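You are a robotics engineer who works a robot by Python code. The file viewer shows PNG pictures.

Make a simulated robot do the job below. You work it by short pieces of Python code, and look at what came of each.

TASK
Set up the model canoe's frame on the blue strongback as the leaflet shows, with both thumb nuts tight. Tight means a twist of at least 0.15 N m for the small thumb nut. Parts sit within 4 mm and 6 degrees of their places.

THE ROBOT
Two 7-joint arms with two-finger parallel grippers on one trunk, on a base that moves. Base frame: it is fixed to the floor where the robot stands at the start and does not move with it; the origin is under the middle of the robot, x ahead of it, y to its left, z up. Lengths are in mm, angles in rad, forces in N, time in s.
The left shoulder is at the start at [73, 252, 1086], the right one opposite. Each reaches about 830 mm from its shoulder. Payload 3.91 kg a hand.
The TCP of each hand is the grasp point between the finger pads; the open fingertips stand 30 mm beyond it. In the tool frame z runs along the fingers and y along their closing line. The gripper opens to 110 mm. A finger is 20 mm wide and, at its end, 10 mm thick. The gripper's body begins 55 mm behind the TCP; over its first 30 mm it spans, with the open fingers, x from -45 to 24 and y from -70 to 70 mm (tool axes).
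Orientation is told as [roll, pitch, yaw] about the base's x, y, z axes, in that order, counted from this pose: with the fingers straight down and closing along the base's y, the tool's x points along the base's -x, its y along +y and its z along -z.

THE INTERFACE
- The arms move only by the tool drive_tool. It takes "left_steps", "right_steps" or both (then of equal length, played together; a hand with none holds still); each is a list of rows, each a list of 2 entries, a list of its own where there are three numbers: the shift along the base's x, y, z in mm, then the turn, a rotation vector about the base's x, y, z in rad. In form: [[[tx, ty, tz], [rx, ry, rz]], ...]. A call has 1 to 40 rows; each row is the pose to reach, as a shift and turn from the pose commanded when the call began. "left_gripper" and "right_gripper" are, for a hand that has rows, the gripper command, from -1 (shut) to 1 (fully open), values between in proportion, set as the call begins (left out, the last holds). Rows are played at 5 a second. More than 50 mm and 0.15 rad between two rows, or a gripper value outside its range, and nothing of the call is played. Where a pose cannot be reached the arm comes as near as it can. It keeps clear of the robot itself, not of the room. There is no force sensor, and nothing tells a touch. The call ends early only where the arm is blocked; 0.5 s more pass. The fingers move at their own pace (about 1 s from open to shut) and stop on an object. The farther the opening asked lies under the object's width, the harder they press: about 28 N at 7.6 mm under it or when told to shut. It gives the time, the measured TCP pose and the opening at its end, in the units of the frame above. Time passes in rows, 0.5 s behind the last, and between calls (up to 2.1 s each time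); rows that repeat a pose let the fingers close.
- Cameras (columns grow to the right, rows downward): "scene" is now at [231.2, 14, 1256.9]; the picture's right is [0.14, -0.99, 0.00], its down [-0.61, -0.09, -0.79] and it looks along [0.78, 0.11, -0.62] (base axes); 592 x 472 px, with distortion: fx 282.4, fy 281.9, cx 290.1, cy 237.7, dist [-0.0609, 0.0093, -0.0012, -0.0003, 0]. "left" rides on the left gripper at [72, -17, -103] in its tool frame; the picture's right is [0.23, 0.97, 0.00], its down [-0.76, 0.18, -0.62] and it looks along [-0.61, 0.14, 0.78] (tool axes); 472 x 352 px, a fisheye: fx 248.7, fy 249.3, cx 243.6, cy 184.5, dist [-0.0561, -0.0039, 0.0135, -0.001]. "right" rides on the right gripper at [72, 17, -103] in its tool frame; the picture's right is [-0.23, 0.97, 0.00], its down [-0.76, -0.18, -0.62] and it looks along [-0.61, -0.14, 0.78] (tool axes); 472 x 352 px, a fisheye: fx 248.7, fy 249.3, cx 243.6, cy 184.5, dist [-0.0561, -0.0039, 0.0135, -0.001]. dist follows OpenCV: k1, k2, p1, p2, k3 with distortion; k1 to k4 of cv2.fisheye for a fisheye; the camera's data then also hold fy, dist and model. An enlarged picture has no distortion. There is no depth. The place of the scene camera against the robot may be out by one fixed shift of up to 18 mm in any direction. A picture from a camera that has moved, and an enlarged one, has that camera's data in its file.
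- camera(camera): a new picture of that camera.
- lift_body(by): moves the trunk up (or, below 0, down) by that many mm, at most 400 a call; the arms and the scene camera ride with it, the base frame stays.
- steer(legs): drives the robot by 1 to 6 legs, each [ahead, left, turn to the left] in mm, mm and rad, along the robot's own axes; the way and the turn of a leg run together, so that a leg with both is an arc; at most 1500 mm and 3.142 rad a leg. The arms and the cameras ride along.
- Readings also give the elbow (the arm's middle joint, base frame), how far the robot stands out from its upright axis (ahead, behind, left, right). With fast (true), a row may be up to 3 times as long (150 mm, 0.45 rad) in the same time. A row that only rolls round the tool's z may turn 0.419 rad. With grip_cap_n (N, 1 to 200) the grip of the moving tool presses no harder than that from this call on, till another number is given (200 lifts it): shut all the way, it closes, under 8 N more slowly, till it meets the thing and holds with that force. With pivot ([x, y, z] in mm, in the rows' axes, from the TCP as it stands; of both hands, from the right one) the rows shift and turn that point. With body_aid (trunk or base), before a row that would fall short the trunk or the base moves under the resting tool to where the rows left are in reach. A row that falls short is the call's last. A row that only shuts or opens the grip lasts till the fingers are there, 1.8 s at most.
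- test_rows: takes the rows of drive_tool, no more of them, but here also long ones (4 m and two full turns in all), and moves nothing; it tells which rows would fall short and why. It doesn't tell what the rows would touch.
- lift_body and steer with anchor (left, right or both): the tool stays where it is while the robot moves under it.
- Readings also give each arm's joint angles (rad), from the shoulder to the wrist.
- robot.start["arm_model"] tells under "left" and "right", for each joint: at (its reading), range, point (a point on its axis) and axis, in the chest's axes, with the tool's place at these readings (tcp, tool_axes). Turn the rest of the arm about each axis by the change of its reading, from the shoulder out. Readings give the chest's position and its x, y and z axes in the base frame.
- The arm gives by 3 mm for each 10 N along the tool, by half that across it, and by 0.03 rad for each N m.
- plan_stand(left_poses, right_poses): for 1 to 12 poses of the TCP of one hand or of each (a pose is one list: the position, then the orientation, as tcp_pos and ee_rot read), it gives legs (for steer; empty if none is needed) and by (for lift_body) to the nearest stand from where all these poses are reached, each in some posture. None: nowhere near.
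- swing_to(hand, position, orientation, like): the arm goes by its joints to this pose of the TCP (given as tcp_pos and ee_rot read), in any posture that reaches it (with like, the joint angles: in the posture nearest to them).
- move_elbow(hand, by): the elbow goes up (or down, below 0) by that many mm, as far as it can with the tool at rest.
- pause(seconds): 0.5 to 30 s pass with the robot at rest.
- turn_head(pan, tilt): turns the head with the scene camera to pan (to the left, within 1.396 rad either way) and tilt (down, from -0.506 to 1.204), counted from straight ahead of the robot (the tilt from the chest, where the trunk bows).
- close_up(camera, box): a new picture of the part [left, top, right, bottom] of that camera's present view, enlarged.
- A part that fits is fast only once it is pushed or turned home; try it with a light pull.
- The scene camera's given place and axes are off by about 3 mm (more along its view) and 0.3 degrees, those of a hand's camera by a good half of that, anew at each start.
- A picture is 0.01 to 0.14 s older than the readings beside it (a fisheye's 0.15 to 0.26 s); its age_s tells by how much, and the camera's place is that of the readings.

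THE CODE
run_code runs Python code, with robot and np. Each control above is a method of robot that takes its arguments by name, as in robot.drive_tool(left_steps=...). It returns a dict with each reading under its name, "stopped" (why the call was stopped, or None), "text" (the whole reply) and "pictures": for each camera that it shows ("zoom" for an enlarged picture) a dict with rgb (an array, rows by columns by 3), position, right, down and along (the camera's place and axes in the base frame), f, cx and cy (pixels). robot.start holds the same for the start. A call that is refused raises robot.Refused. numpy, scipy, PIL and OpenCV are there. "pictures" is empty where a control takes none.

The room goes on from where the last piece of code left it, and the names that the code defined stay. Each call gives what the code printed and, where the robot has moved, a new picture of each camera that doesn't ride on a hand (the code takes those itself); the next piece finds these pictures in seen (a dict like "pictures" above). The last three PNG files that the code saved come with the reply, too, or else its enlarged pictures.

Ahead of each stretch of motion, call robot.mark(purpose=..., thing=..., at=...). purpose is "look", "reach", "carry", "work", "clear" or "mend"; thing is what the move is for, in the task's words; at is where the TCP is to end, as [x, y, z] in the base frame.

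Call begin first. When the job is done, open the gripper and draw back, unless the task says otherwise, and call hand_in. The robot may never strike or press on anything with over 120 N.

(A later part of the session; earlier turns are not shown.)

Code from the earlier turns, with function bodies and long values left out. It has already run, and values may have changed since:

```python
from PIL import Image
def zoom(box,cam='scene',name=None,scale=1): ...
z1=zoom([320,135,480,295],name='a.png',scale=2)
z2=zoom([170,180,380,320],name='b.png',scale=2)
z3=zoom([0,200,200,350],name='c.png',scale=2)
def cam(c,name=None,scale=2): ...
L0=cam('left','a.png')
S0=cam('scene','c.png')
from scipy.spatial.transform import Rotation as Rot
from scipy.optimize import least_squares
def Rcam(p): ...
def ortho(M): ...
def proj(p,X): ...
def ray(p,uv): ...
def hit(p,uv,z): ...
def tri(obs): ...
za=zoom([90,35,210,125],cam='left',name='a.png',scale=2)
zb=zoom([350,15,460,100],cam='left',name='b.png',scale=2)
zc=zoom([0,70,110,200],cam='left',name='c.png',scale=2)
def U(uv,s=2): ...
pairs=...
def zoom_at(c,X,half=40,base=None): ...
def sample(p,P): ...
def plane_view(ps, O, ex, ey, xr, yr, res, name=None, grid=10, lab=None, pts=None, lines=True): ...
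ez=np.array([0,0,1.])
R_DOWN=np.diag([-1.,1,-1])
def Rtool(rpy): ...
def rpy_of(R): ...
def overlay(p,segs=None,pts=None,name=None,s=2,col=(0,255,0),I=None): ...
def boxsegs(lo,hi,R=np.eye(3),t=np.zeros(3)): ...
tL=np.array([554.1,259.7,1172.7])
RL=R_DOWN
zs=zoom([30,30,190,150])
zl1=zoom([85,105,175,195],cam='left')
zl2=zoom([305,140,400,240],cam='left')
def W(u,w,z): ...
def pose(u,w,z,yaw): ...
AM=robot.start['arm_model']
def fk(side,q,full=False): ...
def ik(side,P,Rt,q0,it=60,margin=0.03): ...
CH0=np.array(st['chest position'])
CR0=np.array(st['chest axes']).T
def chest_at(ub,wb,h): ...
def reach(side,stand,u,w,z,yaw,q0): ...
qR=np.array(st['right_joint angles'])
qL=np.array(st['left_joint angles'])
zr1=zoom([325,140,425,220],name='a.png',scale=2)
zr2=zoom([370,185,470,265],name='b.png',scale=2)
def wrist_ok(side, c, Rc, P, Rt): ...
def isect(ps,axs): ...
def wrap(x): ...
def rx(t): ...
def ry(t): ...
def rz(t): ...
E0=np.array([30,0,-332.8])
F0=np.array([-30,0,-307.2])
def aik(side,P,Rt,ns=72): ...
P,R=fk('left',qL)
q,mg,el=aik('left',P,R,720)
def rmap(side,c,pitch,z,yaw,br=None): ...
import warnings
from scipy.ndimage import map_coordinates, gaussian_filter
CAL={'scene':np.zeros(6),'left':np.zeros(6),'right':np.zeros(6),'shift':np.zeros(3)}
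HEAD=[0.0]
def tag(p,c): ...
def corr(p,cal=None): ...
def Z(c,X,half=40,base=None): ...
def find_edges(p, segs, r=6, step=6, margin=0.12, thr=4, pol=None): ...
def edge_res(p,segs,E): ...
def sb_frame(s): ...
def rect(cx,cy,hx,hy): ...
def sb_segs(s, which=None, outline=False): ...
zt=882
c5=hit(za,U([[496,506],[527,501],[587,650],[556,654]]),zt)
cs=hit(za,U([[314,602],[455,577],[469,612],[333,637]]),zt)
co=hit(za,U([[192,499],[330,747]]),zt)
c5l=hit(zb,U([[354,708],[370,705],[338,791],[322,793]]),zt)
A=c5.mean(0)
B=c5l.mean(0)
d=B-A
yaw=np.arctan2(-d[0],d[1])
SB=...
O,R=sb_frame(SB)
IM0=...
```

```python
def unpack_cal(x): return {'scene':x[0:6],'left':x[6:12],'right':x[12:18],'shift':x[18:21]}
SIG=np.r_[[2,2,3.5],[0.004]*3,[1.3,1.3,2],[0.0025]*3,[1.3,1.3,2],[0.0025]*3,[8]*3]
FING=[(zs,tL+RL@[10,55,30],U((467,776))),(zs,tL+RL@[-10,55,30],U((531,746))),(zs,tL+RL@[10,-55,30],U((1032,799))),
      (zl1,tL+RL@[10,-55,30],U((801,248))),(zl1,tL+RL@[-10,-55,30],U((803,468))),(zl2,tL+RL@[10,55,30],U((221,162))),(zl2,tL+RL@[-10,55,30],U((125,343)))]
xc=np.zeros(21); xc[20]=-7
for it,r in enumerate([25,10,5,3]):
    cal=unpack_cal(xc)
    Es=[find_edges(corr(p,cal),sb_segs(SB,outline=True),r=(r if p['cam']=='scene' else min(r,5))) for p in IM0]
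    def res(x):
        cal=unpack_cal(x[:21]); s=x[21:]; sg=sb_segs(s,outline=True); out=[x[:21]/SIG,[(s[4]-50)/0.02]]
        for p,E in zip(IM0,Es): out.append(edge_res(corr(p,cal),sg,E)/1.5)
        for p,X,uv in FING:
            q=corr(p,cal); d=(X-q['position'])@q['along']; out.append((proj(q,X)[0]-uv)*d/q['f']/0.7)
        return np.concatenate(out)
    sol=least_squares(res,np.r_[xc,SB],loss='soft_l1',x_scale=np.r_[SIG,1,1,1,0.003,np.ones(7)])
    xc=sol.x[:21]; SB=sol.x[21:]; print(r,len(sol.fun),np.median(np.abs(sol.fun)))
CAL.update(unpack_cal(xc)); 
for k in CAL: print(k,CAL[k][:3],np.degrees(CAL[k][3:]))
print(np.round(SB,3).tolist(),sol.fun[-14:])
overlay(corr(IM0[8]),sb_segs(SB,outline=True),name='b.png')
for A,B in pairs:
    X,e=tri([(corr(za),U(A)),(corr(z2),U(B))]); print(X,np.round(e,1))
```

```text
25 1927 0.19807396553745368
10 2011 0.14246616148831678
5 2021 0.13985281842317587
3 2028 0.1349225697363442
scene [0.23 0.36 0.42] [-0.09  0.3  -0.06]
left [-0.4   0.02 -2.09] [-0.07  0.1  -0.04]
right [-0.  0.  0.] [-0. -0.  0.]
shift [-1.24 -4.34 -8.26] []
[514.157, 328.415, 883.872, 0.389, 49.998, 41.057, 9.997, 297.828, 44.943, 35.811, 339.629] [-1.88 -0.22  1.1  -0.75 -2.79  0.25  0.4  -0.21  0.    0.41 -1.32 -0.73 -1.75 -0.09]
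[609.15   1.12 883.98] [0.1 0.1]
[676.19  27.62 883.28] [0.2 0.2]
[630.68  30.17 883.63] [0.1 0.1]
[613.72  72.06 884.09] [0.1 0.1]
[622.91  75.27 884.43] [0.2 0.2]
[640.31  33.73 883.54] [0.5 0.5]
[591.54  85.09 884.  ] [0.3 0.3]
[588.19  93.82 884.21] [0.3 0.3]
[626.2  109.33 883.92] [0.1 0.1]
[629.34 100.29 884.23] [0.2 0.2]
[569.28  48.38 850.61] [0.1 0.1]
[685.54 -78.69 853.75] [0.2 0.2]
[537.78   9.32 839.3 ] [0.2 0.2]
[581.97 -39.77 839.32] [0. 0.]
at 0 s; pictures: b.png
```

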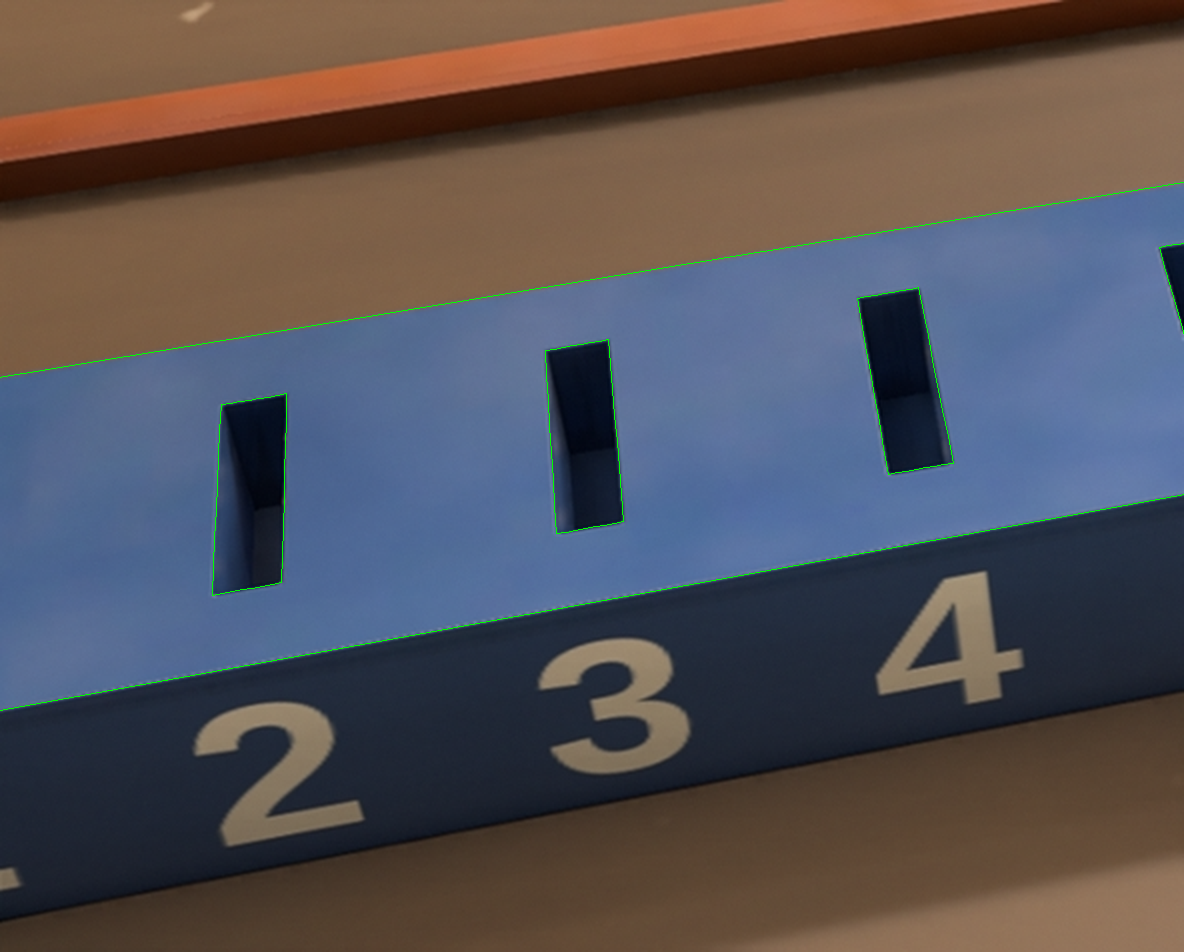

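```python
def T2B(p): O,R=sb_frame(SB); return np.array(p,float)@R.T+np.array([O[0],O[1],0])
def B2T(p): O,R=sb_frame(SB); return (np.array(p,float)-np.array([O[0],O[1],0]))@R
print('robot origin in T',B2T([0,0,0]))
zk=tag(zoom([10,75,65,130],cam='left',name='a.png',scale=2),'left')
zk2=tag(zoom([20,115,85,180],cam='left',name='b.png',scale=2),'left')
zk3=tag(zoom([380,215,480,295],name='c.png',scale=2),'scene')
```

```text
robot origin in T [-600.25 -109.15    0.  ]
at 0 s; pictures: a.png, b.png, c.png
```

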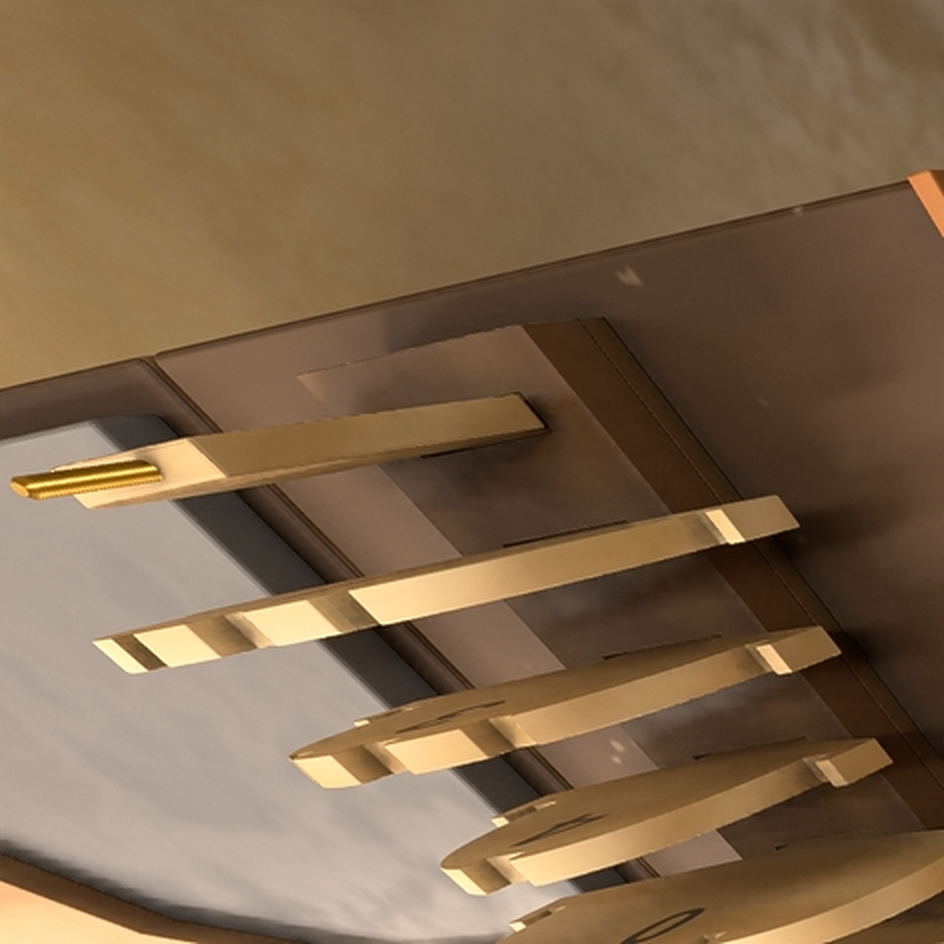

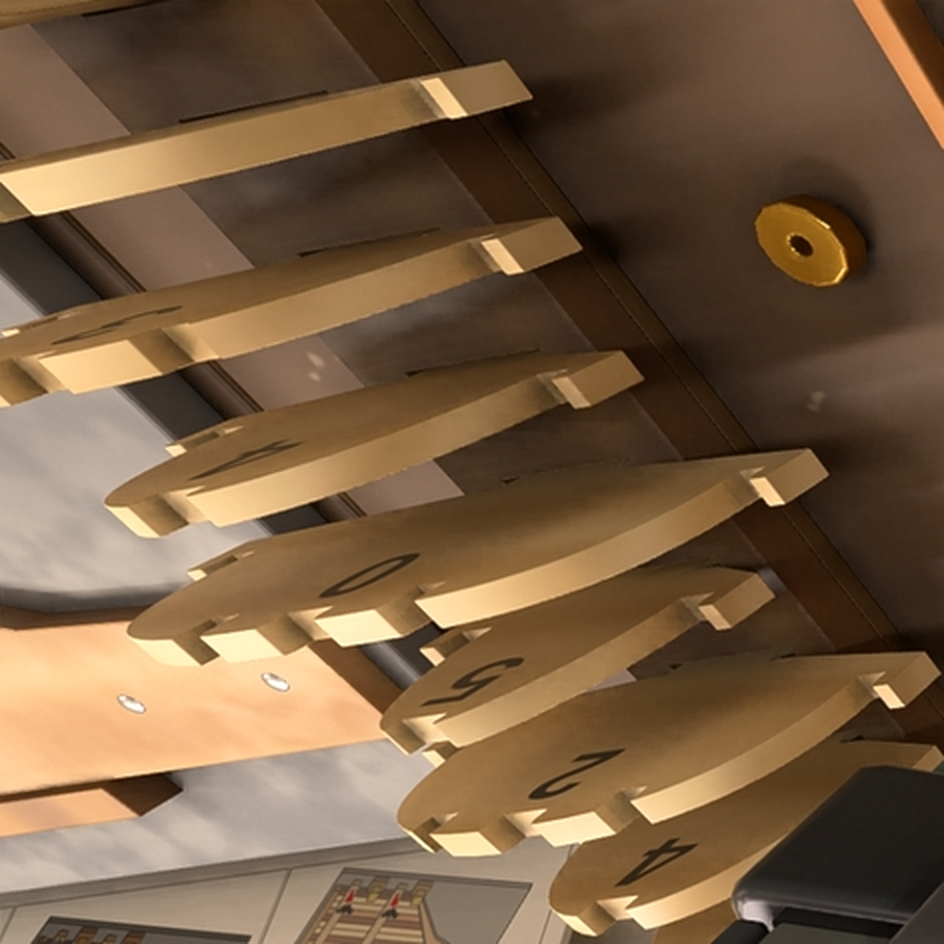

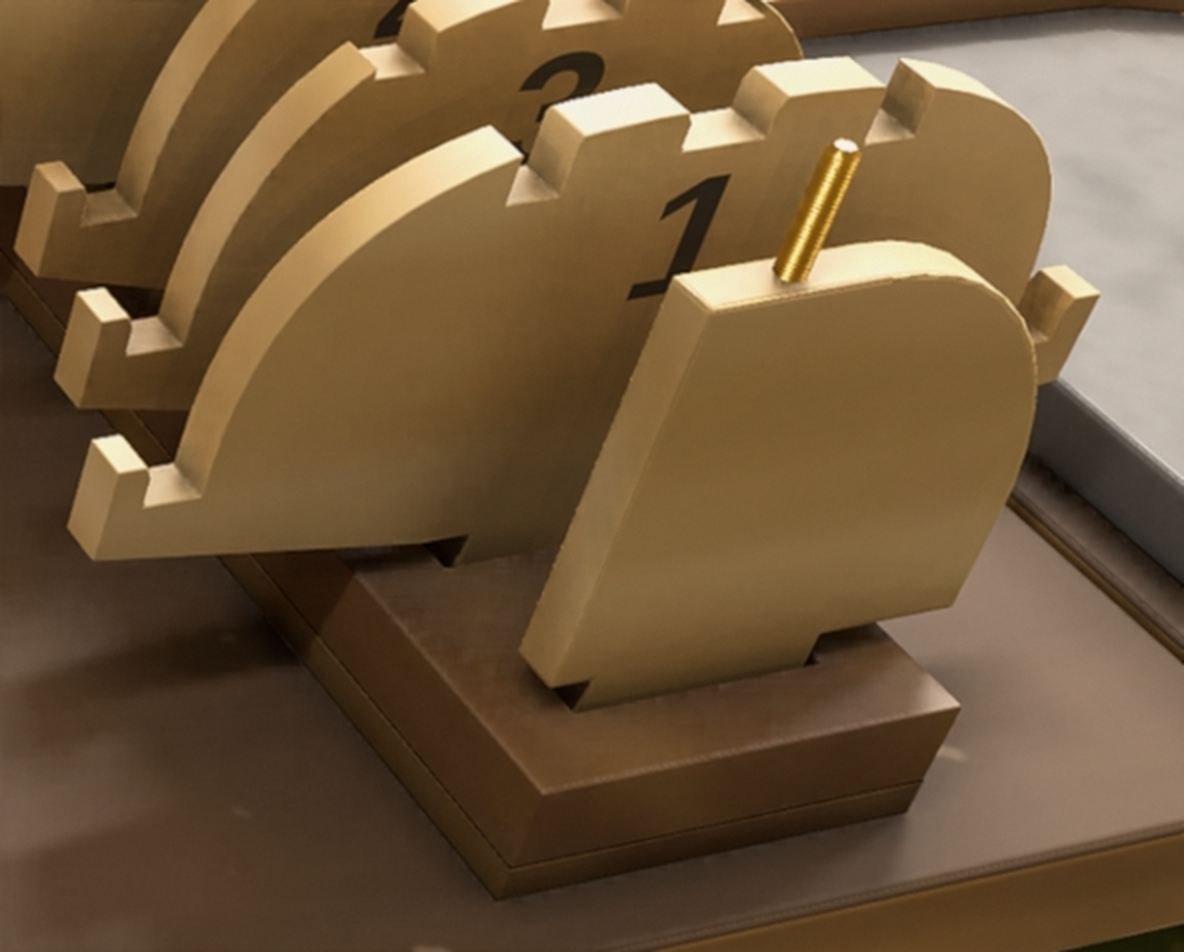

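```python
def T(obs): 
    X,e=tri([(corr(p),U(uv)) for p,uv in obs]); return B2T(X),np.round(e,1)
L=[('stud top',(zk,(22,486)),(zk3,(846,146))),
('stem top inner near',(zk,(188,438)),(zk3,(708,311))),
('stem top inner far',(zk,(225,475)),(zk3,(674,276))),
('stem bottom inner near',(zk,(519,393)),(zk3,(552,688))),
('stem bottom inner far',(zk,(546,428)),(zk3,(519,653))),
('rack top near left',(zk,(521,325)),(zk3,(543,793))),
('rack top near right',(zk,(296,376)),(zk3,(960,708))),
('rack bottom near left',(zk,(604,318)),(zk3,(501,899))),
('m1 hook bottom near',(zk,(778,495)),(zk3,(95,560))),
('m1 hook bottom far',(zk,(801,526)),(zk3,(68,522))),
('m1 hook top near',(zk,(722,507)),(zk3,(121,475))),
('m1 hook top far',(zk,(746,540)),(zk3,(92,438))),
('m3 hook bottom near',(zk,(819,626)),(zk3,(78,408))),
('m3 hook bottom far',(zk,(841,654)),(zk3,(55,375))),
('m4 hook bottom near',(zk,(874,738)),(zk3,(37,277))),
('m4 hook bottom far',(zk,(893,762)),(zk3,(15,250))),
('m0 hook bottom near',(zk2,(811,448)),(z1,(358,568))),
('m2 hook bottom near',(zk2,(926,652)),(zr1,(324,857))),
('m1 shoulder top near',(zk,(349,592)),(zk3,(523,160))),
('m1 shoulder top far',(zk,(380,625)),(zk3,(490,126))),
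]
for n,A,B in L: print(n,*T([A,B]))
```

```text
stud top [ -85.7  -540.49  975.37] [0.4 0.4]
stem top inner near [ -89.53 -523.99  951.23] [0. 0.]
stem top inner far [ -81.31 -524.13  951.37] [0.1 0.1]
stem bottom inner near [ -89.61 -524.68  871.31] [0.3 0.3]
stem bottom inner far [ -80.53 -525.3   870.83] [0. 0.]
rack top near left [-104.67 -514.66  864.86] [0.3 0.3]
rack top near right [-104.65 -593.97  864.6 ] [0.2 0.2]
rack bottom near left [-104.63 -515.59  838.73] [0.3 0.3]
m1 hook bottom near [ -53.32 -459.7   882.1 ] [0.3 0.3]
m1 hook bottom far [ -44.56 -459.31  882.79] [0.4 0.4]
m1 hook top near [ -53.67 -459.61  901.33] [0.4 0.4]
m1 hook top far [ -44.81 -459.28  902.01] [0.3 0.3]
m3 hook bottom near [ -17.56 -476.8   882.69] [0.3 0.3]
m3 hook bottom far [  -8.47 -477.2   882.57] [0. 0.]
m4 hook bottom near [  18.43 -488.51  882.22] [0.1 0.1]
m4 hook bottom far [  27.15 -488.78  881.98] [0.1 0.1]
m0 hook bottom near [  55.25 -457.46  880.96] [0.8 0.8]
m2 hook bottom near [ 127.   -467.7   881.73] [0. 0.]
m1 shoulder top near [ -53.27 -516.95  954.84] [0.3 0.3]
m1 shoulder top far [ -45.   -516.46  955.66] [0.2 0.2]
at 0 s; pictures: none, as the robot has not moved
```

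```python
O,RS=sb_frame(SB); eX,eY=RS[:,0],RS[:,1]
plane_view([corr(z1),corr(zr2),corr(zk3)],T2B([-53.4,-554.3,0]),-eY,ez,(-110,110),(850,985),0.18,'a.png',grid=10,lines=True)
plane_view([corr(z1),corr(zk3)],T2B([-89.6,-554.3,0]),-eY,ez,(-70,70),(835,985),0.16,'b.png',grid=10,lines=True)
plane_view([corr(z1),corr(zr1)],T2B([-89.6+36*9,-554.3,0]),-eY,ez,(-110,110),(850,985),0.18,'c.png',grid=10,lines=True)
```

```text
at 0 s; pictures: a.png, b.png, c.png
```

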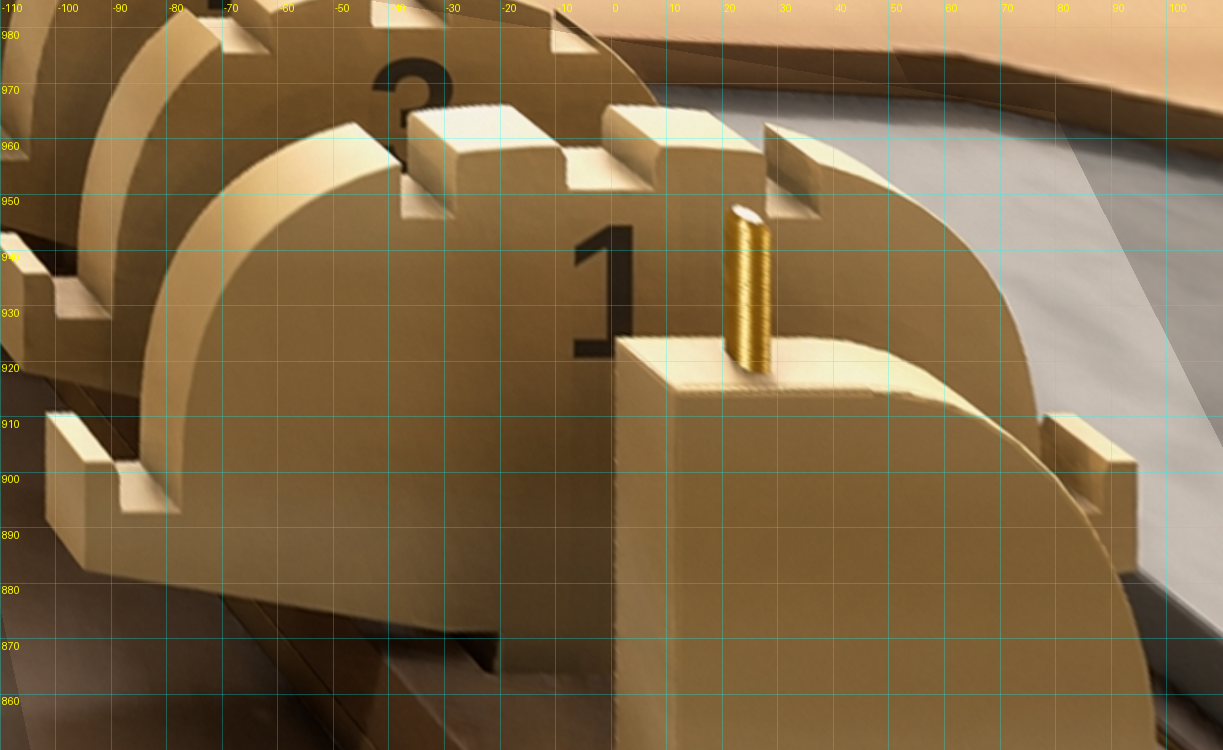

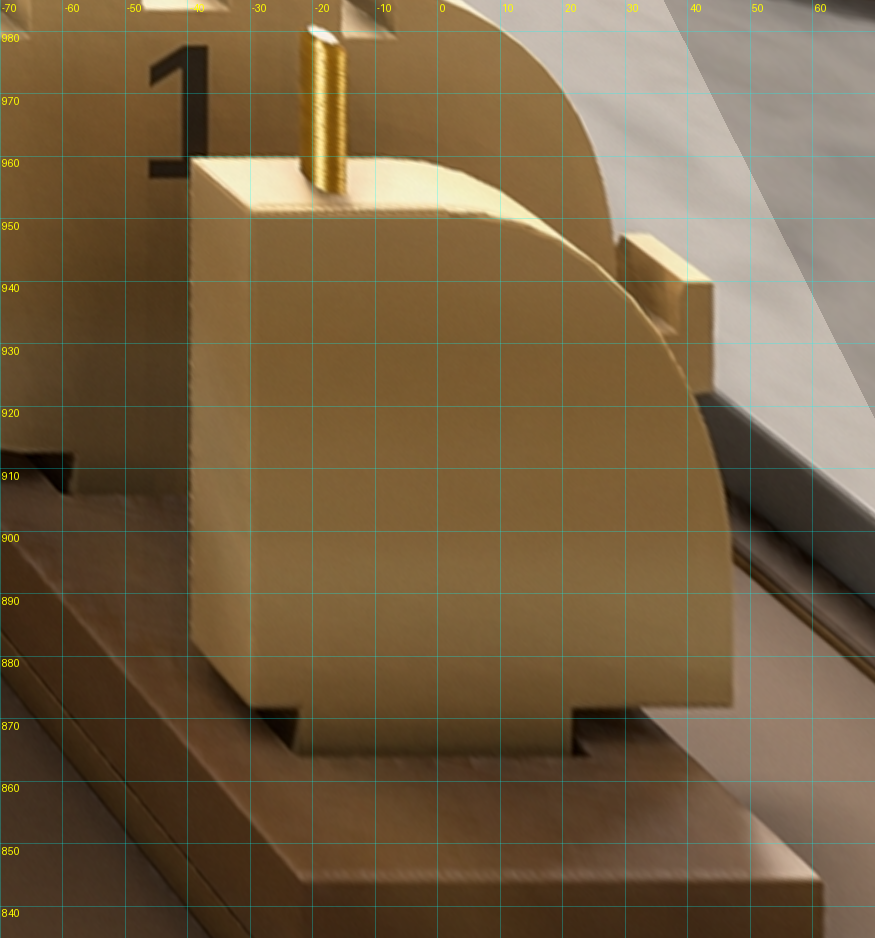

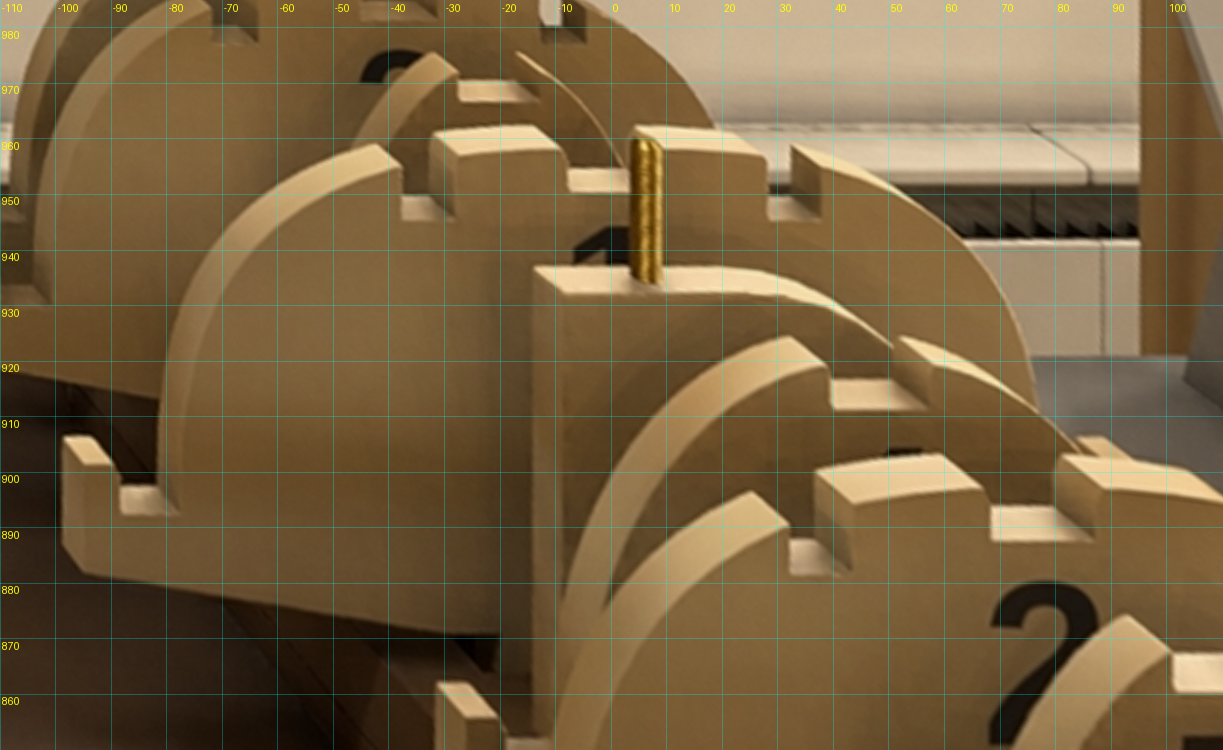

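```python
S0c=corr(S0)
print('leg feet',B2T(hit(S0c,[[380,425],[400,418],[143,376],[340,335]],0)))
print('leg tops',B2T(hit(S0c,[[425,310],[440,305],[10,398]],790)))
print('leaflet2 bottom-left',B2T(hit(corr(zr1),U([[905,380],[995,450]]),839)))
YAW=SB[3]
def chest_T(X,Y,h,c0=CH0,R0=CR0):
    Rz=rz(YAW+h); return T2B([X,Y,0])+Rz@c0, Rz@R0
def margin(side,ch,p,yaw,ns=24):
    c,R=ch; q,mg,el=aik(side,R.T@(T2B(p)-c),R.T@Rtool([0,0,YAW+yaw]),ns)
    if len(q)==0: return -1
    mg=np.minimum(mg,q[:,3]-0.5); mg=np.where((q[:,5]<0)&((el@R.T+c)[:,2]>1020),mg,-1)
    return mg.max()
res_=[]
for Xb in (-400,-360,-320):
  for Yb in range(-500,101,50):
    for h in (0,0.2,0.4,0.6,0.8):
        ch=chest_T(Xb,Yb,h)
        rk=[min(margin('right',ch,[-85+36*i,-554,z],-np.pi/2) for z in (950,1000))>0.12 for i in range(0,13)]
        sl=[min(margin('right',ch,[0,50*j,z],0) for z in ((963,1090) if j>0 else (963,1010)))>0.12 for j in range(-6,7)]
        res_.append((Xb,Yb,h,''.join('#' if v else '.' for v in rk),''.join('#' if v else '.' for v in sl)))
for r_ in res_:
    if r_[3].count('#')+r_[4].count('#')>=16: print(r_)
```

```text
leg feet [[ -92.93 -620.52    0.  ]
 [ -91.19 -710.27    0.  ]
 [ 341.61  317.91    0.  ]
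 [ 329.94 -617.98    0.  ]]
leg tops [[-113.01 -531.69  790.  ]
 [-110.29 -569.28  790.  ]
 [-110.58  205.86  790.  ]]
leaflet2 bottom-left [[ 379.24 -767.76  839.  ]
 [ 332.59 -767.21  839.  ]]
(-400, -300, 0.4, '....#########', '#######......')
(-400, -250, 0.2, '...#########.', '#######......')
(-400, -250, 0.4, '....#########', '.#######.....')
(-400, -250, 0.6, '....#########', '..#######....')
(-400, -250, 0.8, '....#########', '....#######..')
(-400, -200, 0, '.##########..', '######.......')
(-400, -200, 0.2, '..##########.', '#######......')
(-400, -200, 0.4, '...##########', '..#######....')
(-400, -200, 0.6, '...##########', '...#######...')
(-400, -200, 0.8, '...##########', '.....#######.')
(-400, -150, 0, '.#########...', '#######......')
(-400, -150, 0.2, '.###########.', '########.....')
(-400, -150, 0.4, '..###########', '...#######...')
(-400, -150, 0.6, '..###########', '....#######..')
(-400, -150, 0.8, '#############', '......#######')
(-400, -100, 0, '##########...', '########.....')
(-400, -100, 0.2, '###########..', '.########....')
(-400, -100, 0.4, '############.', '....#######..')
(-400, -100, 0.6, '#############', '.....#######.')
(-400, -100, 0.8, '#############', '.......######')
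(-400, -50, 0, '##########...', '#########....')
(-400, -50, 0.2, '###########..', '..########...')
(-400, -50, 0.4, '###########..', '.....#######.')
(-400, -50, 0.6, '############.', '......#######')
(-400, -50, 0.8, '############.', '........#####')
(-400, 0, 0, '#########....', '##########...')
(-400, 0, 0.2, '##########...', '#..########..')
(-400, 0, 0.4, '###########..', '......#######')
(-400, 0, 0.6, '###########..', '.......######')
(-400, 50, 0, '########.....', '###########..')
(-400, 50, 0.2, '#########....', '##..########.')
(-400, 100, 0, '#######......', '############.')
(-400, 100, 0.2, '########.....', '###..########')
(-360, -250, 0.2, '....#########', '#######......')
(-360, -200, 0, '..##########.', '######.......')
(-360, -200, 0.2, '...##########', '.######......')
(-360, -200, 0.8, '....#########', '.....#######.')
(-360, -150, 0, '..##########.', '#######......')
(-360, -150, 0.2, '...##########', '..######.....')
(-360, -150, 0.4, '...##########', '....######...')
(-360, -150, 0.6, '...##########', '.....######..')
(-360, -150, 0.8, '.############', '......#######')
(-360, -100, 0, '.##########..', '########.....')
(-360, -100, 0.2, '.###########.', '...######....')
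(-360, -100, 0.4, '.############', '.....######..')
(-360, -100, 0.6, '#############', '......######.')
(-360, -100, 0.8, '#############', '.......######')
(-360, -50, 0, '###########..', '#########....')
(-360, -50, 0.2, '############.', '....######...')
(-360, -50, 0.4, '#############', '......######.')
(-360, -50, 0.6, '#############', '.......######')
(-360, -50, 0.8, '#############', '........#####')
(-360, 0, 0, '##########...', '##########...')
(-360, 0, 0.2, '###########..', '.....######..')
(-360, 0, 0.4, '############.', '.......######')
(-360, 0, 0.6, '############.', '........#####')
(-360, 0, 0.8, '############.', '.........####')
(-360, 50, 0, '#########....', '###########..')
(-360, 50, 0.2, '##########...', '......######.')
(-360, 50, 0.4, '###########..', '........#####')
(-360, 100, 0, '########.....', '############.')
(-360, 100, 0.2, '#########....', '#......######')
(-320, -200, 0, '...##########', '######.......')
(-320, -150, 0, '...##########', '.######......')
(-320, -150, 0.8, '..###########', '......#######')
(-320, -100, 0, '..##########.', '..######.....')
(-320, -100, 0.2, '..###########', '....#####....')
(-320, -100, 0.4, '..###########', '.....######..')
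(-320, -100, 0.6, '#############', '......######.')
(-320, -100, 0.8, '#############', '.......######')
(-320, -50, 0, '############.', '...######....')
(-320, -50, 0.2, '#############', '.....#####...')
(-320, -50, 0.4, '#############', '......######.')
(-320, -50, 0.6, '#############', '.......######')
(-320, -50, 0.8, '#############', '........#####')
(-320, 0, 0, '###########..', '....######...')
(-320, 0, 0.2, '############.', '......#####..')
(-320, 0, 0.4, '#############', '.......######')
(-320, 0, 0.6, '#############', '........#####')
(-320, 0, 0.8, '#############', '.........####')
(-320, 50, 0, '##########...', '.....######..')
(-320, 50, 0.2, '###########..', '.......#####.')
(-320, 50, 0.4, '############.', '........#####')
(-320, 50, 0.6, '############.', '.........####')
(-320, 100, 0, '#########....', '#.....######.')
at 0 s; pictures: none, as the robot has not moved
```

```python
best=[]
for Xb in (-430,-415,-400,-385):
  for Yb in range(-175,-49,25):
    for h in (0.2,0.3,0.35,0.4,0.45,0.5,0.6):
        ch=chest_T(Xb,Yb,h)
        rk=[min(margin('right',ch,[-85+36*i,-554,z],-np.pi/2) for z in (955,990)) for i in (1,11,12)]
        sl=[min(margin('right',ch,[0,50*j,z],0) for z in ((968,1090) if j>0 else (968,1010))) for j in (-3,-2,-1,3)]
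        best.append((min(rk+sl),Xb,Yb,h,np.array(rk),np.array(sl)))
best.sort(key=lambda t:-t[0])
for b in best[:12]: print(b)
```

```text
(np.float64(0.11807732575997987), -400, -125, 0.45, array([0.15, 0.49, 0.17]), array([0.12, 0.23, 0.36, 0.33]))
(np.float64(0.11508174104812019), -415, -150, 0.5, array([0.12, 0.5 , 0.18]), array([0.17, 0.28, 0.35, 0.34]))
(np.float64(0.11347308931785793), -430, -150, 0.6, array([0.16, 0.46, 0.11]), array([0.12, 0.23, 0.36, 0.33]))
(np.float64(0.11308125138339653), -385, -125, 0.35, array([0.11, 0.46, 0.18]), array([0.17, 0.29, 0.42, 0.22]))
(np.float64(0.11266122974600945), -385, -125, 0.4, array([0.11, 0.49, 0.26]), array([0.12, 0.24, 0.38, 0.29]))
(np.float64(0.09735818894703074), -415, -150, 0.45, array([0.11, 0.46, 0.1 ]), array([0.21, 0.33, 0.41, 0.28]))
(np.float64(0.09477396244760028), -430, -175, 0.6, array([0.09, 0.53, 0.23]), array([0.17, 0.29, 0.37, 0.31]))
(np.float64(0.08669404263006575), -430, -175, 0.5, array([0.09, 0.46, 0.1 ]), array([0.26, 0.38, 0.4 , 0.26]))
(np.float64(0.08481343719952816), -400, -150, 0.35, array([0.08, 0.46, 0.1 ]), array([0.26, 0.39, 0.45, 0.12]))
(np.float64(0.08331704472198309), -400, -150, 0.5, array([0.08, 0.5 , 0.33]), array([0.13, 0.25, 0.37, 0.34]))
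(np.float64(0.081676089426586), -400, -125, 0.4, array([0.14, 0.44, 0.08]), array([0.16, 0.28, 0.41, 0.3 ]))
(np.float64(0.07996253368275008), -400, -150, 0.4, array([0.08, 0.47, 0.2 ]), array([0.22, 0.34, 0.47, 0.2 ]))
at 0 s; pictures: none, as the robot has not moved
```

```python
cmdP={'right':np.array([370.1,-480.6,1116.2]),'left':np.array([554.1,259.7,1172.7])}
cmdR={'right':R_DOWN.copy(),'left':R_DOWN.copy()}
def virt_rows(stand,poses,side='right',cur=(0,0,0)):
    # poses in T frame [(p,yaw)], as seen from the stand; rows for the robot where it is now
    Xb,Yb,h=stand; rows=[]; Rc=rz(cur[2])
    for p,yaw in poses:
        pr=Rc@(rz(-h)@(np.array(p,float)-[Xb,Yb,0]))+[cur[0],cur[1],0]; Rr=Rtool([0,0,yaw-h+cur[2]])
        rows.append([list(map(float,pr-cmdP[side])),list(map(float,Rot.from_matrix(Rr@cmdR[side].T).as_rotvec()))])
    return rows
def pp(i,j,hi):
    X=-85+36*i; Y=50*j; q=-np.pi/2
    return [([X,-554,1030],q),([X,-554,955],q),([X,-554,990],q),([X*0.8+10,-360,hi],q),([20,min(Y,-250),hi],0),([0,Y,hi],0),([0,Y,968],0),([0,Y,1030],0)]
for stand in [(-400,-125,0.45),(-410,-140,0.45),(-390,-125,0.38)]:
    print(stand)
    poses=pp(4,0,1030)+pp(1,1,1090)+pp(9,-1,1030)+pp(11,-2,1030)+pp(12,-3,1030)
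    print(robot.test_rows(right_steps=virt_rows(stand,poses))['text'])
    poses=pp(6,2,1090)+pp(2,3,1090)
    print(robot.test_rows(right_steps=virt_rows(stand,poses))['text'])
```

```text
(-400, -125, 0.45)
Traceback (most recent call last):
  File "code22", line 17, in <module>
    print(robot.test_rows(right_steps=virt_rows(stand,poses))['text'])
          ~~~~~~~~~~~~~~~^^^^^^^^^^^^^^^^^^^^^^^^^^^^^^^^^^^^
Refused: row 25 goes too far
at 0 s; pictures: scene
```

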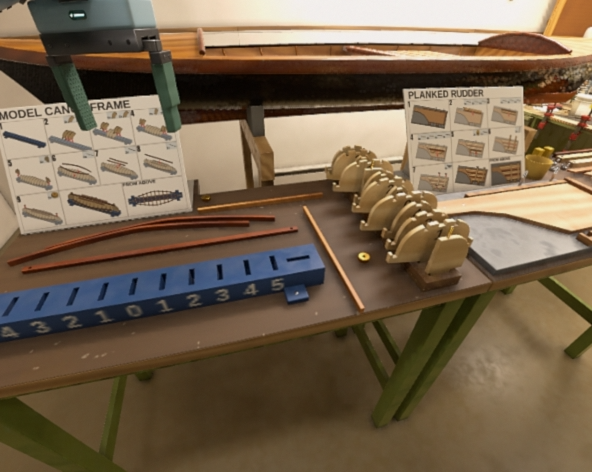

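```python
for stand in [(-400,-125,0.45),(-390,-125,0.38)]:
    print('==',stand)
    for t in [(4,0,1030),(1,1,1090),(9,-1,1030),(11,-2,1030),(12,-3,1030),(6,2,1090),(2,3,1090)]:
        print(t,robot.test_rows(right_steps=virt_rows(stand,pp(*t)))['text'])
```

```text
== (-400, -125, 0.45)
(4, 0, 1030) right hand would fall short: row 6, 7, 8 (row 6: joint 2 at its end (1 is at the shoulder); short by 50.0 mm and 0.0 rad; another posture of the arm reaches the last pose; with body_aid the robot looks for a place from which the rows are in reach)
(1, 1, 1090) right hand would fall short: row 6, 7, 8 (row 6: joint 2 at its end (1 is at the shoulder); short by 105.0 mm and 0.0 rad; another posture of the arm reaches the last pose; with body_aid the robot looks for a place from which the rows are in reach)
(9, -1, 1030) every row is in reach
(11, -2, 1030) every row is in reach
(12, -3, 1030) every row is in reach
(6, 2, 1090) right hand would fall short: row 6, 7, 8 (row 6: joint 2 at its end (1 is at the shoulder); short by 154.0 mm and 0.0 rad; another posture of the arm reaches the last pose; with body_aid the robot looks for a place from which the rows are in reach)
(2, 3, 1090) right hand would fall short: row 6, 7, 8 (row 6: joint 2 at its end (1 is at the shoulder); short by 204.0 mm and 0.0 rad; another posture of the arm reaches the last pose; with body_aid the robot looks for a place from which the rows are in reach)
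== (-390, -125, 0.38)
(4, 0, 1030) right hand would fall short: row 6, 7, 8 (row 6: joint 2 at its end (1 is at the shoulder); short by 80.0 mm and 0.0 rad; another posture of the arm reaches the last pose; with body_aid the robot looks for a place from which the rows are in reach)
(1, 1, 1090) right hand would fall short: row 6, 7, 8 (row 6: joint 2 at its end (1 is at the shoulder); short by 135.0 mm and 0.0 rad; another posture of the arm reaches the last pose; with body_aid the robot looks for a place from which the rows are in reach)
(9, -1, 1030) right hand would fall short: row 6, 7, 8 (row 6: joint 2 at its end (1 is at the shoulder); short by 31.0 mm and 0.0 rad; another posture of the arm reaches the last pose; with body_aid the robot looks for a place from which the rows are in reach)
(11, -2, 1030) every row is in reach
(12, -3, 1030) every row is in reach
(6, 2, 1090) right hand would fall short: row 6, 7, 8 (row 6: joint 2 at its end (1 is at the shoulder); short by 185.0 mm and 0.0 rad; another posture of the arm reaches the last pose; with body_aid the robot looks for a place from which the rows are in reach)
(2, 3, 1090) right hand would fall short: row 6, 7, 8 (row 6: joint 2 at its end (1 is at the shoulder); short by 234.0 mm and 0.0 rad; another posture of the arm reaches the last pose; with body_aid the robot looks for a place from which the rows are in reach)
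at 0 s; pictures: scene
```

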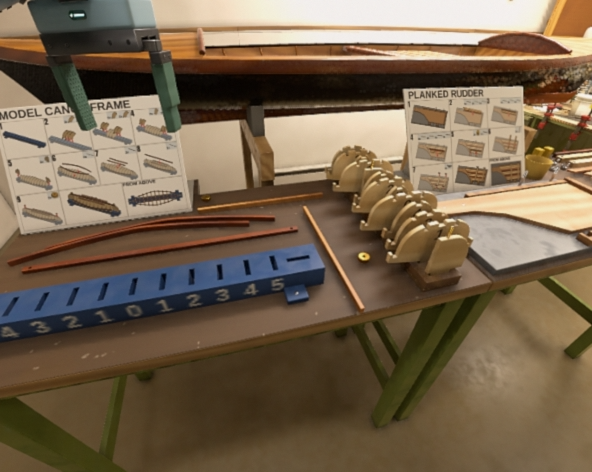

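```python
def margin(side,ch,p,yaw,ns=36,ret=False,Rt=None):
    c,R=ch; q,mg,el=aik(side,R.T@(T2B(p)-c),R.T@(Rtool([0,0,YAW+yaw]) if Rt is None else Rt),ns)
    if len(q)==0: return -1
    mg=np.minimum(np.minimum(mg,q[:,3]-0.5),1.6-q[:,1]); mg=np.where((q[:,5]<0)&((el@R.T+c)[:,2]>1020),mg,-1)
    if ret: i=mg.argmax(); return mg[i],q[i],B2T((el@R.T+c)[i])
    return mg.max()
for nm,c0,R0,Xs in (('now',CH0,CR0,(-400,-350)),('up',np.array([0,0,1260.]),np.eye(3),(-340,-300))):
  print(nm)
  for Xb in Xs:
    for Yb in range(-250,101,50):
      for h in (0,0.2,0.4,0.6):
        ch=chest_T(Xb,Yb,h,c0,R0)
        rk=[min(margin('right',ch,[-85+36*i,-554,z],-np.pi/2) for z in (955,990))>0.12 for i in range(0,13)]
        sl=[min(margin('right',ch,[0,50*j,z],0) for z in ((968,1090) if j>0 else (968,1010)))>0.12 for j in range(-6,7)]
        if sum(rk)+sum(sl)>=17: print(Xb,Yb,h,''.join('#' if v else '.' for v in rk),''.join('#' if v else '.' for v in sl))
```

```text
now
-400 -200 0.4 ...########## ..#######....
-400 -200 0.6 ...########## ...#######...
-400 -150 0.2 .###########. ########.....
-400 -150 0.4 ..########### ...#######...
-400 -150 0.6 ..########### ....#######..
-400 -100 0.2 ###########.. .########....
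-400 -100 0.4 ############. ....#######..
-400 -100 0.6 ############# .....#######.
-400 -50 0 ##########... #########....
-400 -50 0.2 ###########.. ..########...
-400 -50 0.4 ###########.. .....#######.
-400 -50 0.6 ############. ......#######
-400 0 0 #########.... ##########...
-400 0 0.2 ##########... ...########..
-400 0 0.4 ###########.. ......#######
-400 0 0.6 ###########.. .......######
-400 50 0 ########..... ###########..
-400 50 0.2 #########.... ....########.
-400 100 0 #######...... ############.
-400 100 0.2 ########..... #....########
-350 -100 0.2 .############ ...######....
-350 -100 0.4 .############ .....######..
-350 -100 0.6 ############# ......######.
-350 -50 0 ###########.. ..#######....
-350 -50 0.2 ############. ....######...
-350 -50 0.4 ############# ......######.
-350 -50 0.6 ############# .......######
-350 0 0 ##########... ...#######...
-350 0 0.2 ###########.. .....######..
-350 0 0.4 ############. .......######
-350 0 0.6 ############. ........#####
-350 50 0 #########.... #...#######..
up
-340 -200 0.2 ..##########. #######......
-340 -150 0 ###########.. #######......
-340 -150 0.2 ..##########. ########.....
-340 -150 0.4 ...########## ...#######...
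-340 -150 0.6 ...########## ....#######..
-340 -100 0 ##########... ########.....
-340 -100 0.2 ###########.. .########....
-340 -100 0.4 .############ ....#######..
-340 -100 0.6 .############ .....#######.
-340 -50 0 ##########... #########....
-340 -50 0.2 ###########.. ..########...
-340 -50 0.4 ############. .....#######.
-340 -50 0.6 ############# ......#######
-340 0 0 #########.... ##########...
-340 0 0.2 ##########... ...########..
-340 0 0.4 ###########.. ......#######
-340 0 0.6 ############. .......######
-340 50 0 ########..... ###########..
-340 50 0.2 #########.... #...########.
-340 100 0 #######...... ############.
-340 100 0.2 ########..... ##...########
-300 -150 0 ..##########. #######......
-300 -100 0 ###########.. ########.....
-300 -100 0.2 ..########### ...######....
-300 -100 0.4 ..########### ....#######..
-300 -100 0.6 ..########### ......######.
-300 -50 0 ###########.. .########....
-300 -50 0.2 ############. ....######...
-300 -50 0.4 ############# .....#######.
-300 -50 0.6 ############# .......######
-300 0 0 ##########... ..########...
-300 0 0.2 ###########.. .....######..
-300 0 0.4 ############. ......#######
-300 0 0.6 ############# ........#####
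-300 50 0 #########.... #..########..
-300 100 0 ########..... ##..########.
at 0 s; pictures: none, as the robot has not moved
```

```python
def postures(side,ch,p,yaw,br,Rt=None,ns=72):
    c,R=ch; q,mg,el=aik(side,R.T@(T2B(p)-c),R.T@(Rtool([0,0,YAW+yaw]) if Rt is None else Rt),ns)
    if len(q)==0: return None
    elT=B2T(el@R.T+c)
    mg=np.minimum(mg,1.57-q[:,1]); mg=np.where((np.sign(q[:,5])==br)&(elT[:,2]>1000),mg,-1)
    # tie-break with the other joints
    rg=np.array(AM[side]['range']); d=np.minimum(q-rg[:,0],rg[:,1]-q); d[:,3]=9; d[:,1]=np.minimum(d[:,1],1.57-q[:,1])
    sc=np.where(mg>-1,d.min(1),-9); i=sc.argmax()
    return round(float(mg[i]),2),q[i],elT[i].round(0)
q_=-np.pi/2
for nm,ch in (('now',chest_T(-400,-125,0.45)),('up',chest_T(-330,-110,0.45,np.array([0,0,1260.]),np.eye(3)))):
  for br in (-1,1):
    print(nm,br)
    for p,yaw in [([-49,-554,955],q_),([-49,-554,1030],q_),([59,-554,955],q_),([347,-554,955],q_),([347,-554,1030],q_),([60,-360,1030],q_),([0,-150,968],0),([0,0,968],0),([0,150,968],0),([0,150,1090],0)]:
        print('  ',p,postures('right',ch,p,yaw,br))
```

```text
now -1
   [-49, -554, 955] (0.15, array([ 2.39,  0.23,  1.42,  2.37, -1.83, -1.43, -0.58]), array([  95., -283., 1180.]))
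   [-49, -554, 1030] (0.23, array([ 2.51,  0.19,  1.2 ,  2.28, -2.05, -1.52, -0.51]), array([  78., -273., 1221.]))
   [59, -554, 955] (0.42, array([ 2.41,  0.13,  1.54,  2.1 , -1.83, -1.42, -0.19]), array([  88., -249., 1184.]))
   [347, -554, 955] (0.54, array([ 2.42,  0.51,  1.92,  0.72, -2.13, -1.46,  0.86]), array([  97., -374., 1162.]))
   [347, -554, 1030] (0.4, array([ 2.54,  0.56,  1.89,  0.56, -2.23, -1.61,  0.95]), array([  85., -394., 1190.]))
   [60, -360, 1030] (0.04, array([-0.31,  1.53,  1.36,  2.3 ,  1.91, -1.96,  2.79]), array([ -63., -613., 1093.]))
   [0, -150, 968] (0.12, array([ 2.42,  0.92, -1.63,  2.4 ,  1.84, -1.56,  1.92]), array([  77., -449., 1153.]))
   [0, 0, 968] (0.51, array([ 2.42,  0.44, -1.68,  2.  ,  1.84, -1.48,  1.98]), array([  96., -293., 1178.]))
   [0, 150, 968] (0.41, array([ 2.29,  0.01, -1.58,  1.42,  1.75, -1.59,  1.86]), array([  59., -153., 1146.]))
   [0, 150, 1090] (0.34, array([ 2.59, -0.03, -1.62,  1.24,  2.05, -1.66,  1.74]), array([  24., -155., 1238.]))
now 1
   [-49, -554, 955] (0.15, array([2.31, 0.24, 1.4 , 2.37, 1.34, 1.51, 2.54]), array([ 101., -284., 1156.]))
   [-49, -554, 1030] (0.23, array([2.43, 0.21, 1.17, 2.28, 1.12, 1.59, 2.6 ]), array([  87., -278., 1200.]))
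   [59, -554, 955] (0.21, array([-0.94,  1.03,  1.71,  2.1 , -1.5 ,  1.79, -1.13]), array([-225., -654., 1077.]))
   [347, -554, 955] (0.54, array([ 2.42,  0.51,  1.92,  0.72,  1.01,  1.46, -2.28]), array([  97., -374., 1162.]))
   [347, -554, 1030] (0.4, array([ 2.54,  0.56,  1.89,  0.56,  0.91,  1.61, -2.2 ]), array([  85., -394., 1190.]))
   [60, -360, 1030] (0.04, array([-0.31,  1.53,  1.36,  2.3 , -1.23,  1.96, -0.35]), array([ -63., -613., 1093.]))
   [0, -150, 968] (0.12, array([ 2.42,  0.92, -1.63,  2.4 , -1.31,  1.56, -1.23]), array([  77., -449., 1153.]))
   [0, 0, 968] (0.51, array([ 2.42,  0.44, -1.68,  2.  , -1.31,  1.48, -1.16]), array([  96., -293., 1178.]))
   [0, 150, 968] (0.41, array([ 2.29,  0.01, -1.58,  1.42, -1.39,  1.59, -1.28]), array([  59., -153., 1146.]))
   [0, 150, 1090] (0.34, array([ 2.59, -0.03, -1.62,  1.24, -1.09,  1.66, -1.41]), array([  24., -155., 1238.]))
up -1
   [-49, -554, 955] (0.14, array([ 2.36,  0.7 ,  2.  ,  2.37, -1.29, -0.5 , -1.07]), array([  59., -462., 1419.]))
   [-49, -554, 1030] (0.07, array([ 2.03,  0.38,  1.79,  2.45, -1.56, -1.  , -0.76]), array([ 106., -346., 1387.]))
   [59, -554, 955] (0.39, array([ 1.58,  0.2 ,  1.96,  2.13, -1.37, -1.23, -0.34]), array([ 127., -273., 1253.]))
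   [347, -554, 955] (0.69, array([ 1.46,  0.42,  1.86,  0.88, -1.65, -1.32,  0.72]), array([ 129., -349., 1219.]))
   [347, -554, 1030] (0.65, array([ 1.7 ,  0.41,  1.91,  0.96, -1.9 , -1.32,  0.71]), array([ 130., -344., 1286.]))
   [60, -360, 1030] (0.04, array([-0.63,  1.29,  0.58,  2.47,  1.38, -1.71,  2.75]), array([ -83., -631., 1183.]))
   [0, -150, 968] (0.11, array([ 1.53,  0.82, -1.93,  2.4 ,  1.26, -1.33,  2.07]), array([ 117., -424., 1240.]))
   [0, 0, 968] (0.52, array([ 1.56,  0.35, -1.88,  1.99,  1.43, -1.29,  2.11]), array([ 126., -267., 1248.]))
   [0, 150, 968] (0.36, array([ 1.33, -0.04, -1.58,  1.4 ,  1.33, -1.53,  1.89]), array([  69., -150., 1179.]))
   [0, 150, 1090] (0.37, array([ 1.61, -0.03, -1.55,  1.45,  1.6 , -1.59,  1.93]), array([  79., -148., 1272.]))
up 1
   [-49, -554, 955] (0.14, array([2.36, 0.7 , 2.  , 2.37, 1.85, 0.5 , 2.07]), array([  59., -462., 1419.]))
   [-49, -554, 1030] (0.07, array([2.03, 0.38, 1.79, 2.45, 1.58, 1.  , 2.38]), array([ 106., -346., 1387.]))
   [59, -554, 955] (0.31, array([ 2.65,  0.78,  2.18,  2.13,  0.24,  0.13, -2.51]), array([  13., -503., 1446.]))
   [347, -554, 955] (0.58, array([ 1.5 ,  0.43,  1.92,  0.88,  1.42,  1.28, -2.42]), array([ 129., -351., 1228.]))
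   [347, -554, 1030] (0.58, array([ 1.73,  0.43,  1.98,  0.96,  1.16,  1.28, -2.42]), array([ 129., -349., 1296.]))
   [60, -360, 1030] (0.04, array([-0.63,  1.29,  0.58,  2.47, -1.76,  1.71, -0.39]), array([ -83., -631., 1183.]))
   [0, -150, 968] (0.11, array([ 1.53,  0.82, -1.93,  2.4 , -1.88,  1.33, -1.07]), array([ 117., -424., 1240.]))
   [0, 0, 968] (0.52, array([ 1.56,  0.35, -1.88,  1.99, -1.71,  1.29, -1.03]), array([ 126., -267., 1248.]))
   [0, 150, 968] (0.36, array([ 1.33, -0.04, -1.58,  1.4 , -1.81,  1.53, -1.25]), array([  69., -150., 1179.]))
   [0, 150, 1090] (0.37, array([ 1.61, -0.03, -1.55,  1.45, -1.54,  1.59, -1.21]), array([  79., -148., 1272.]))
at 0 s; pictures: none, as the robot has not moved
```

```python
def mark(purpose,thing,pT):
    robot.mark(purpose=purpose,thing=thing,at=[float(v) for v in T2B(pT)])
mark('reach','mould 0',[59,-554,955])
r=robot.lift_body(by=150); print(r['text'])
```

```text
t: 2.4
left_tcp_pos: [555.2, 260.4, 1321.0]
left_ee_rot: [-0.001, 0.003, -0.001]
left_opening: 109.9
left_joint angles: [2.182, 0.456, -1.492, 0.923, -1.41, 2.009, -2.625]
left_elbow: [301.0, 370.0, 1374.6]
right_tcp_pos: [371.7, -480.2, 1263.9]
right_ee_rot: [-0.001, 0.006, 0.0]
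right_opening: 109.8
right_joint angles: [0.054, 2.115, 0.295, 1.689, 2.124, -1.632, 0.253]
right_elbow: [66.0, -532.2, 1422.4]
trunk travel left (down, up): [-500.0, 14.0]
robot x, y, heading: [-1.0, 0.7, -0.002]
stands out: [607.0, 280.0, 439.0, 606.0]
chest position: [-2.9, 0.5, 1250.6]
chest axes: [[0.9821, 0.0001, -0.1884], [-0.0001, 1.0, 0.0], [0.1884, 0.0, 0.9821]]
head pan, tilt: [0.14, 0.668]
at 2 s; pictures: scene
```

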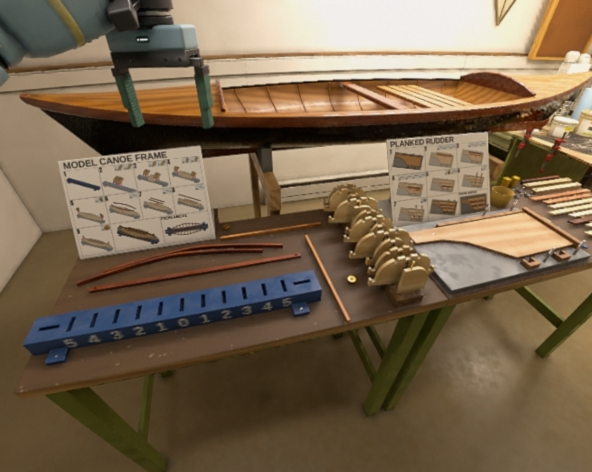

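```python
ST=r
S1=tag(cam('scene'),'scene'); L1=tag(cam('left'),'left'); R1=tag(cam('right'),'right')
for p in (S1,L1,R1): print(p['position'],np.round(Rcam(p),4).tolist())
zoom([58,152,208,212],name='a.png',scale=2)
zoom([120,205,215,250],name='b.png',scale=2)
O,RS=sb_frame(SB)
IM1=[Z('left',O+RS[:,1]*v,32,L1) for v in (-280,-140,0,140,280)]+[Z('scene',O+RS[:,1]*v,50,S1) for v in (-250,-80,80,250)]
zt1=Z('left',T2B([250,0,850]),90,L1); Image.fromarray(zt1['rgb']).resize((944,944),Image.LANCZOS).save('c.png')
```

```text
[ 131.7   13.9 1430.4] [[0.1395, -0.9902, -0.0001], [-0.6145, -0.0864, -0.7842], [0.7765, 0.1094, -0.6206]]
[ 483.6  243.7 1424.2] [[-0.2252, 0.9743, -0.0014], [0.7647, 0.1776, 0.6194], [0.6037, 0.1384, -0.785]]
[ 299.6 -463.8 1369.1] [[0.2284, 0.9735, -0.0023], [0.7653, -0.1781, 0.6186], [0.6019, -0.143, -0.7857]]
at 2 s; pictures: a.png, b.png, c.png
```

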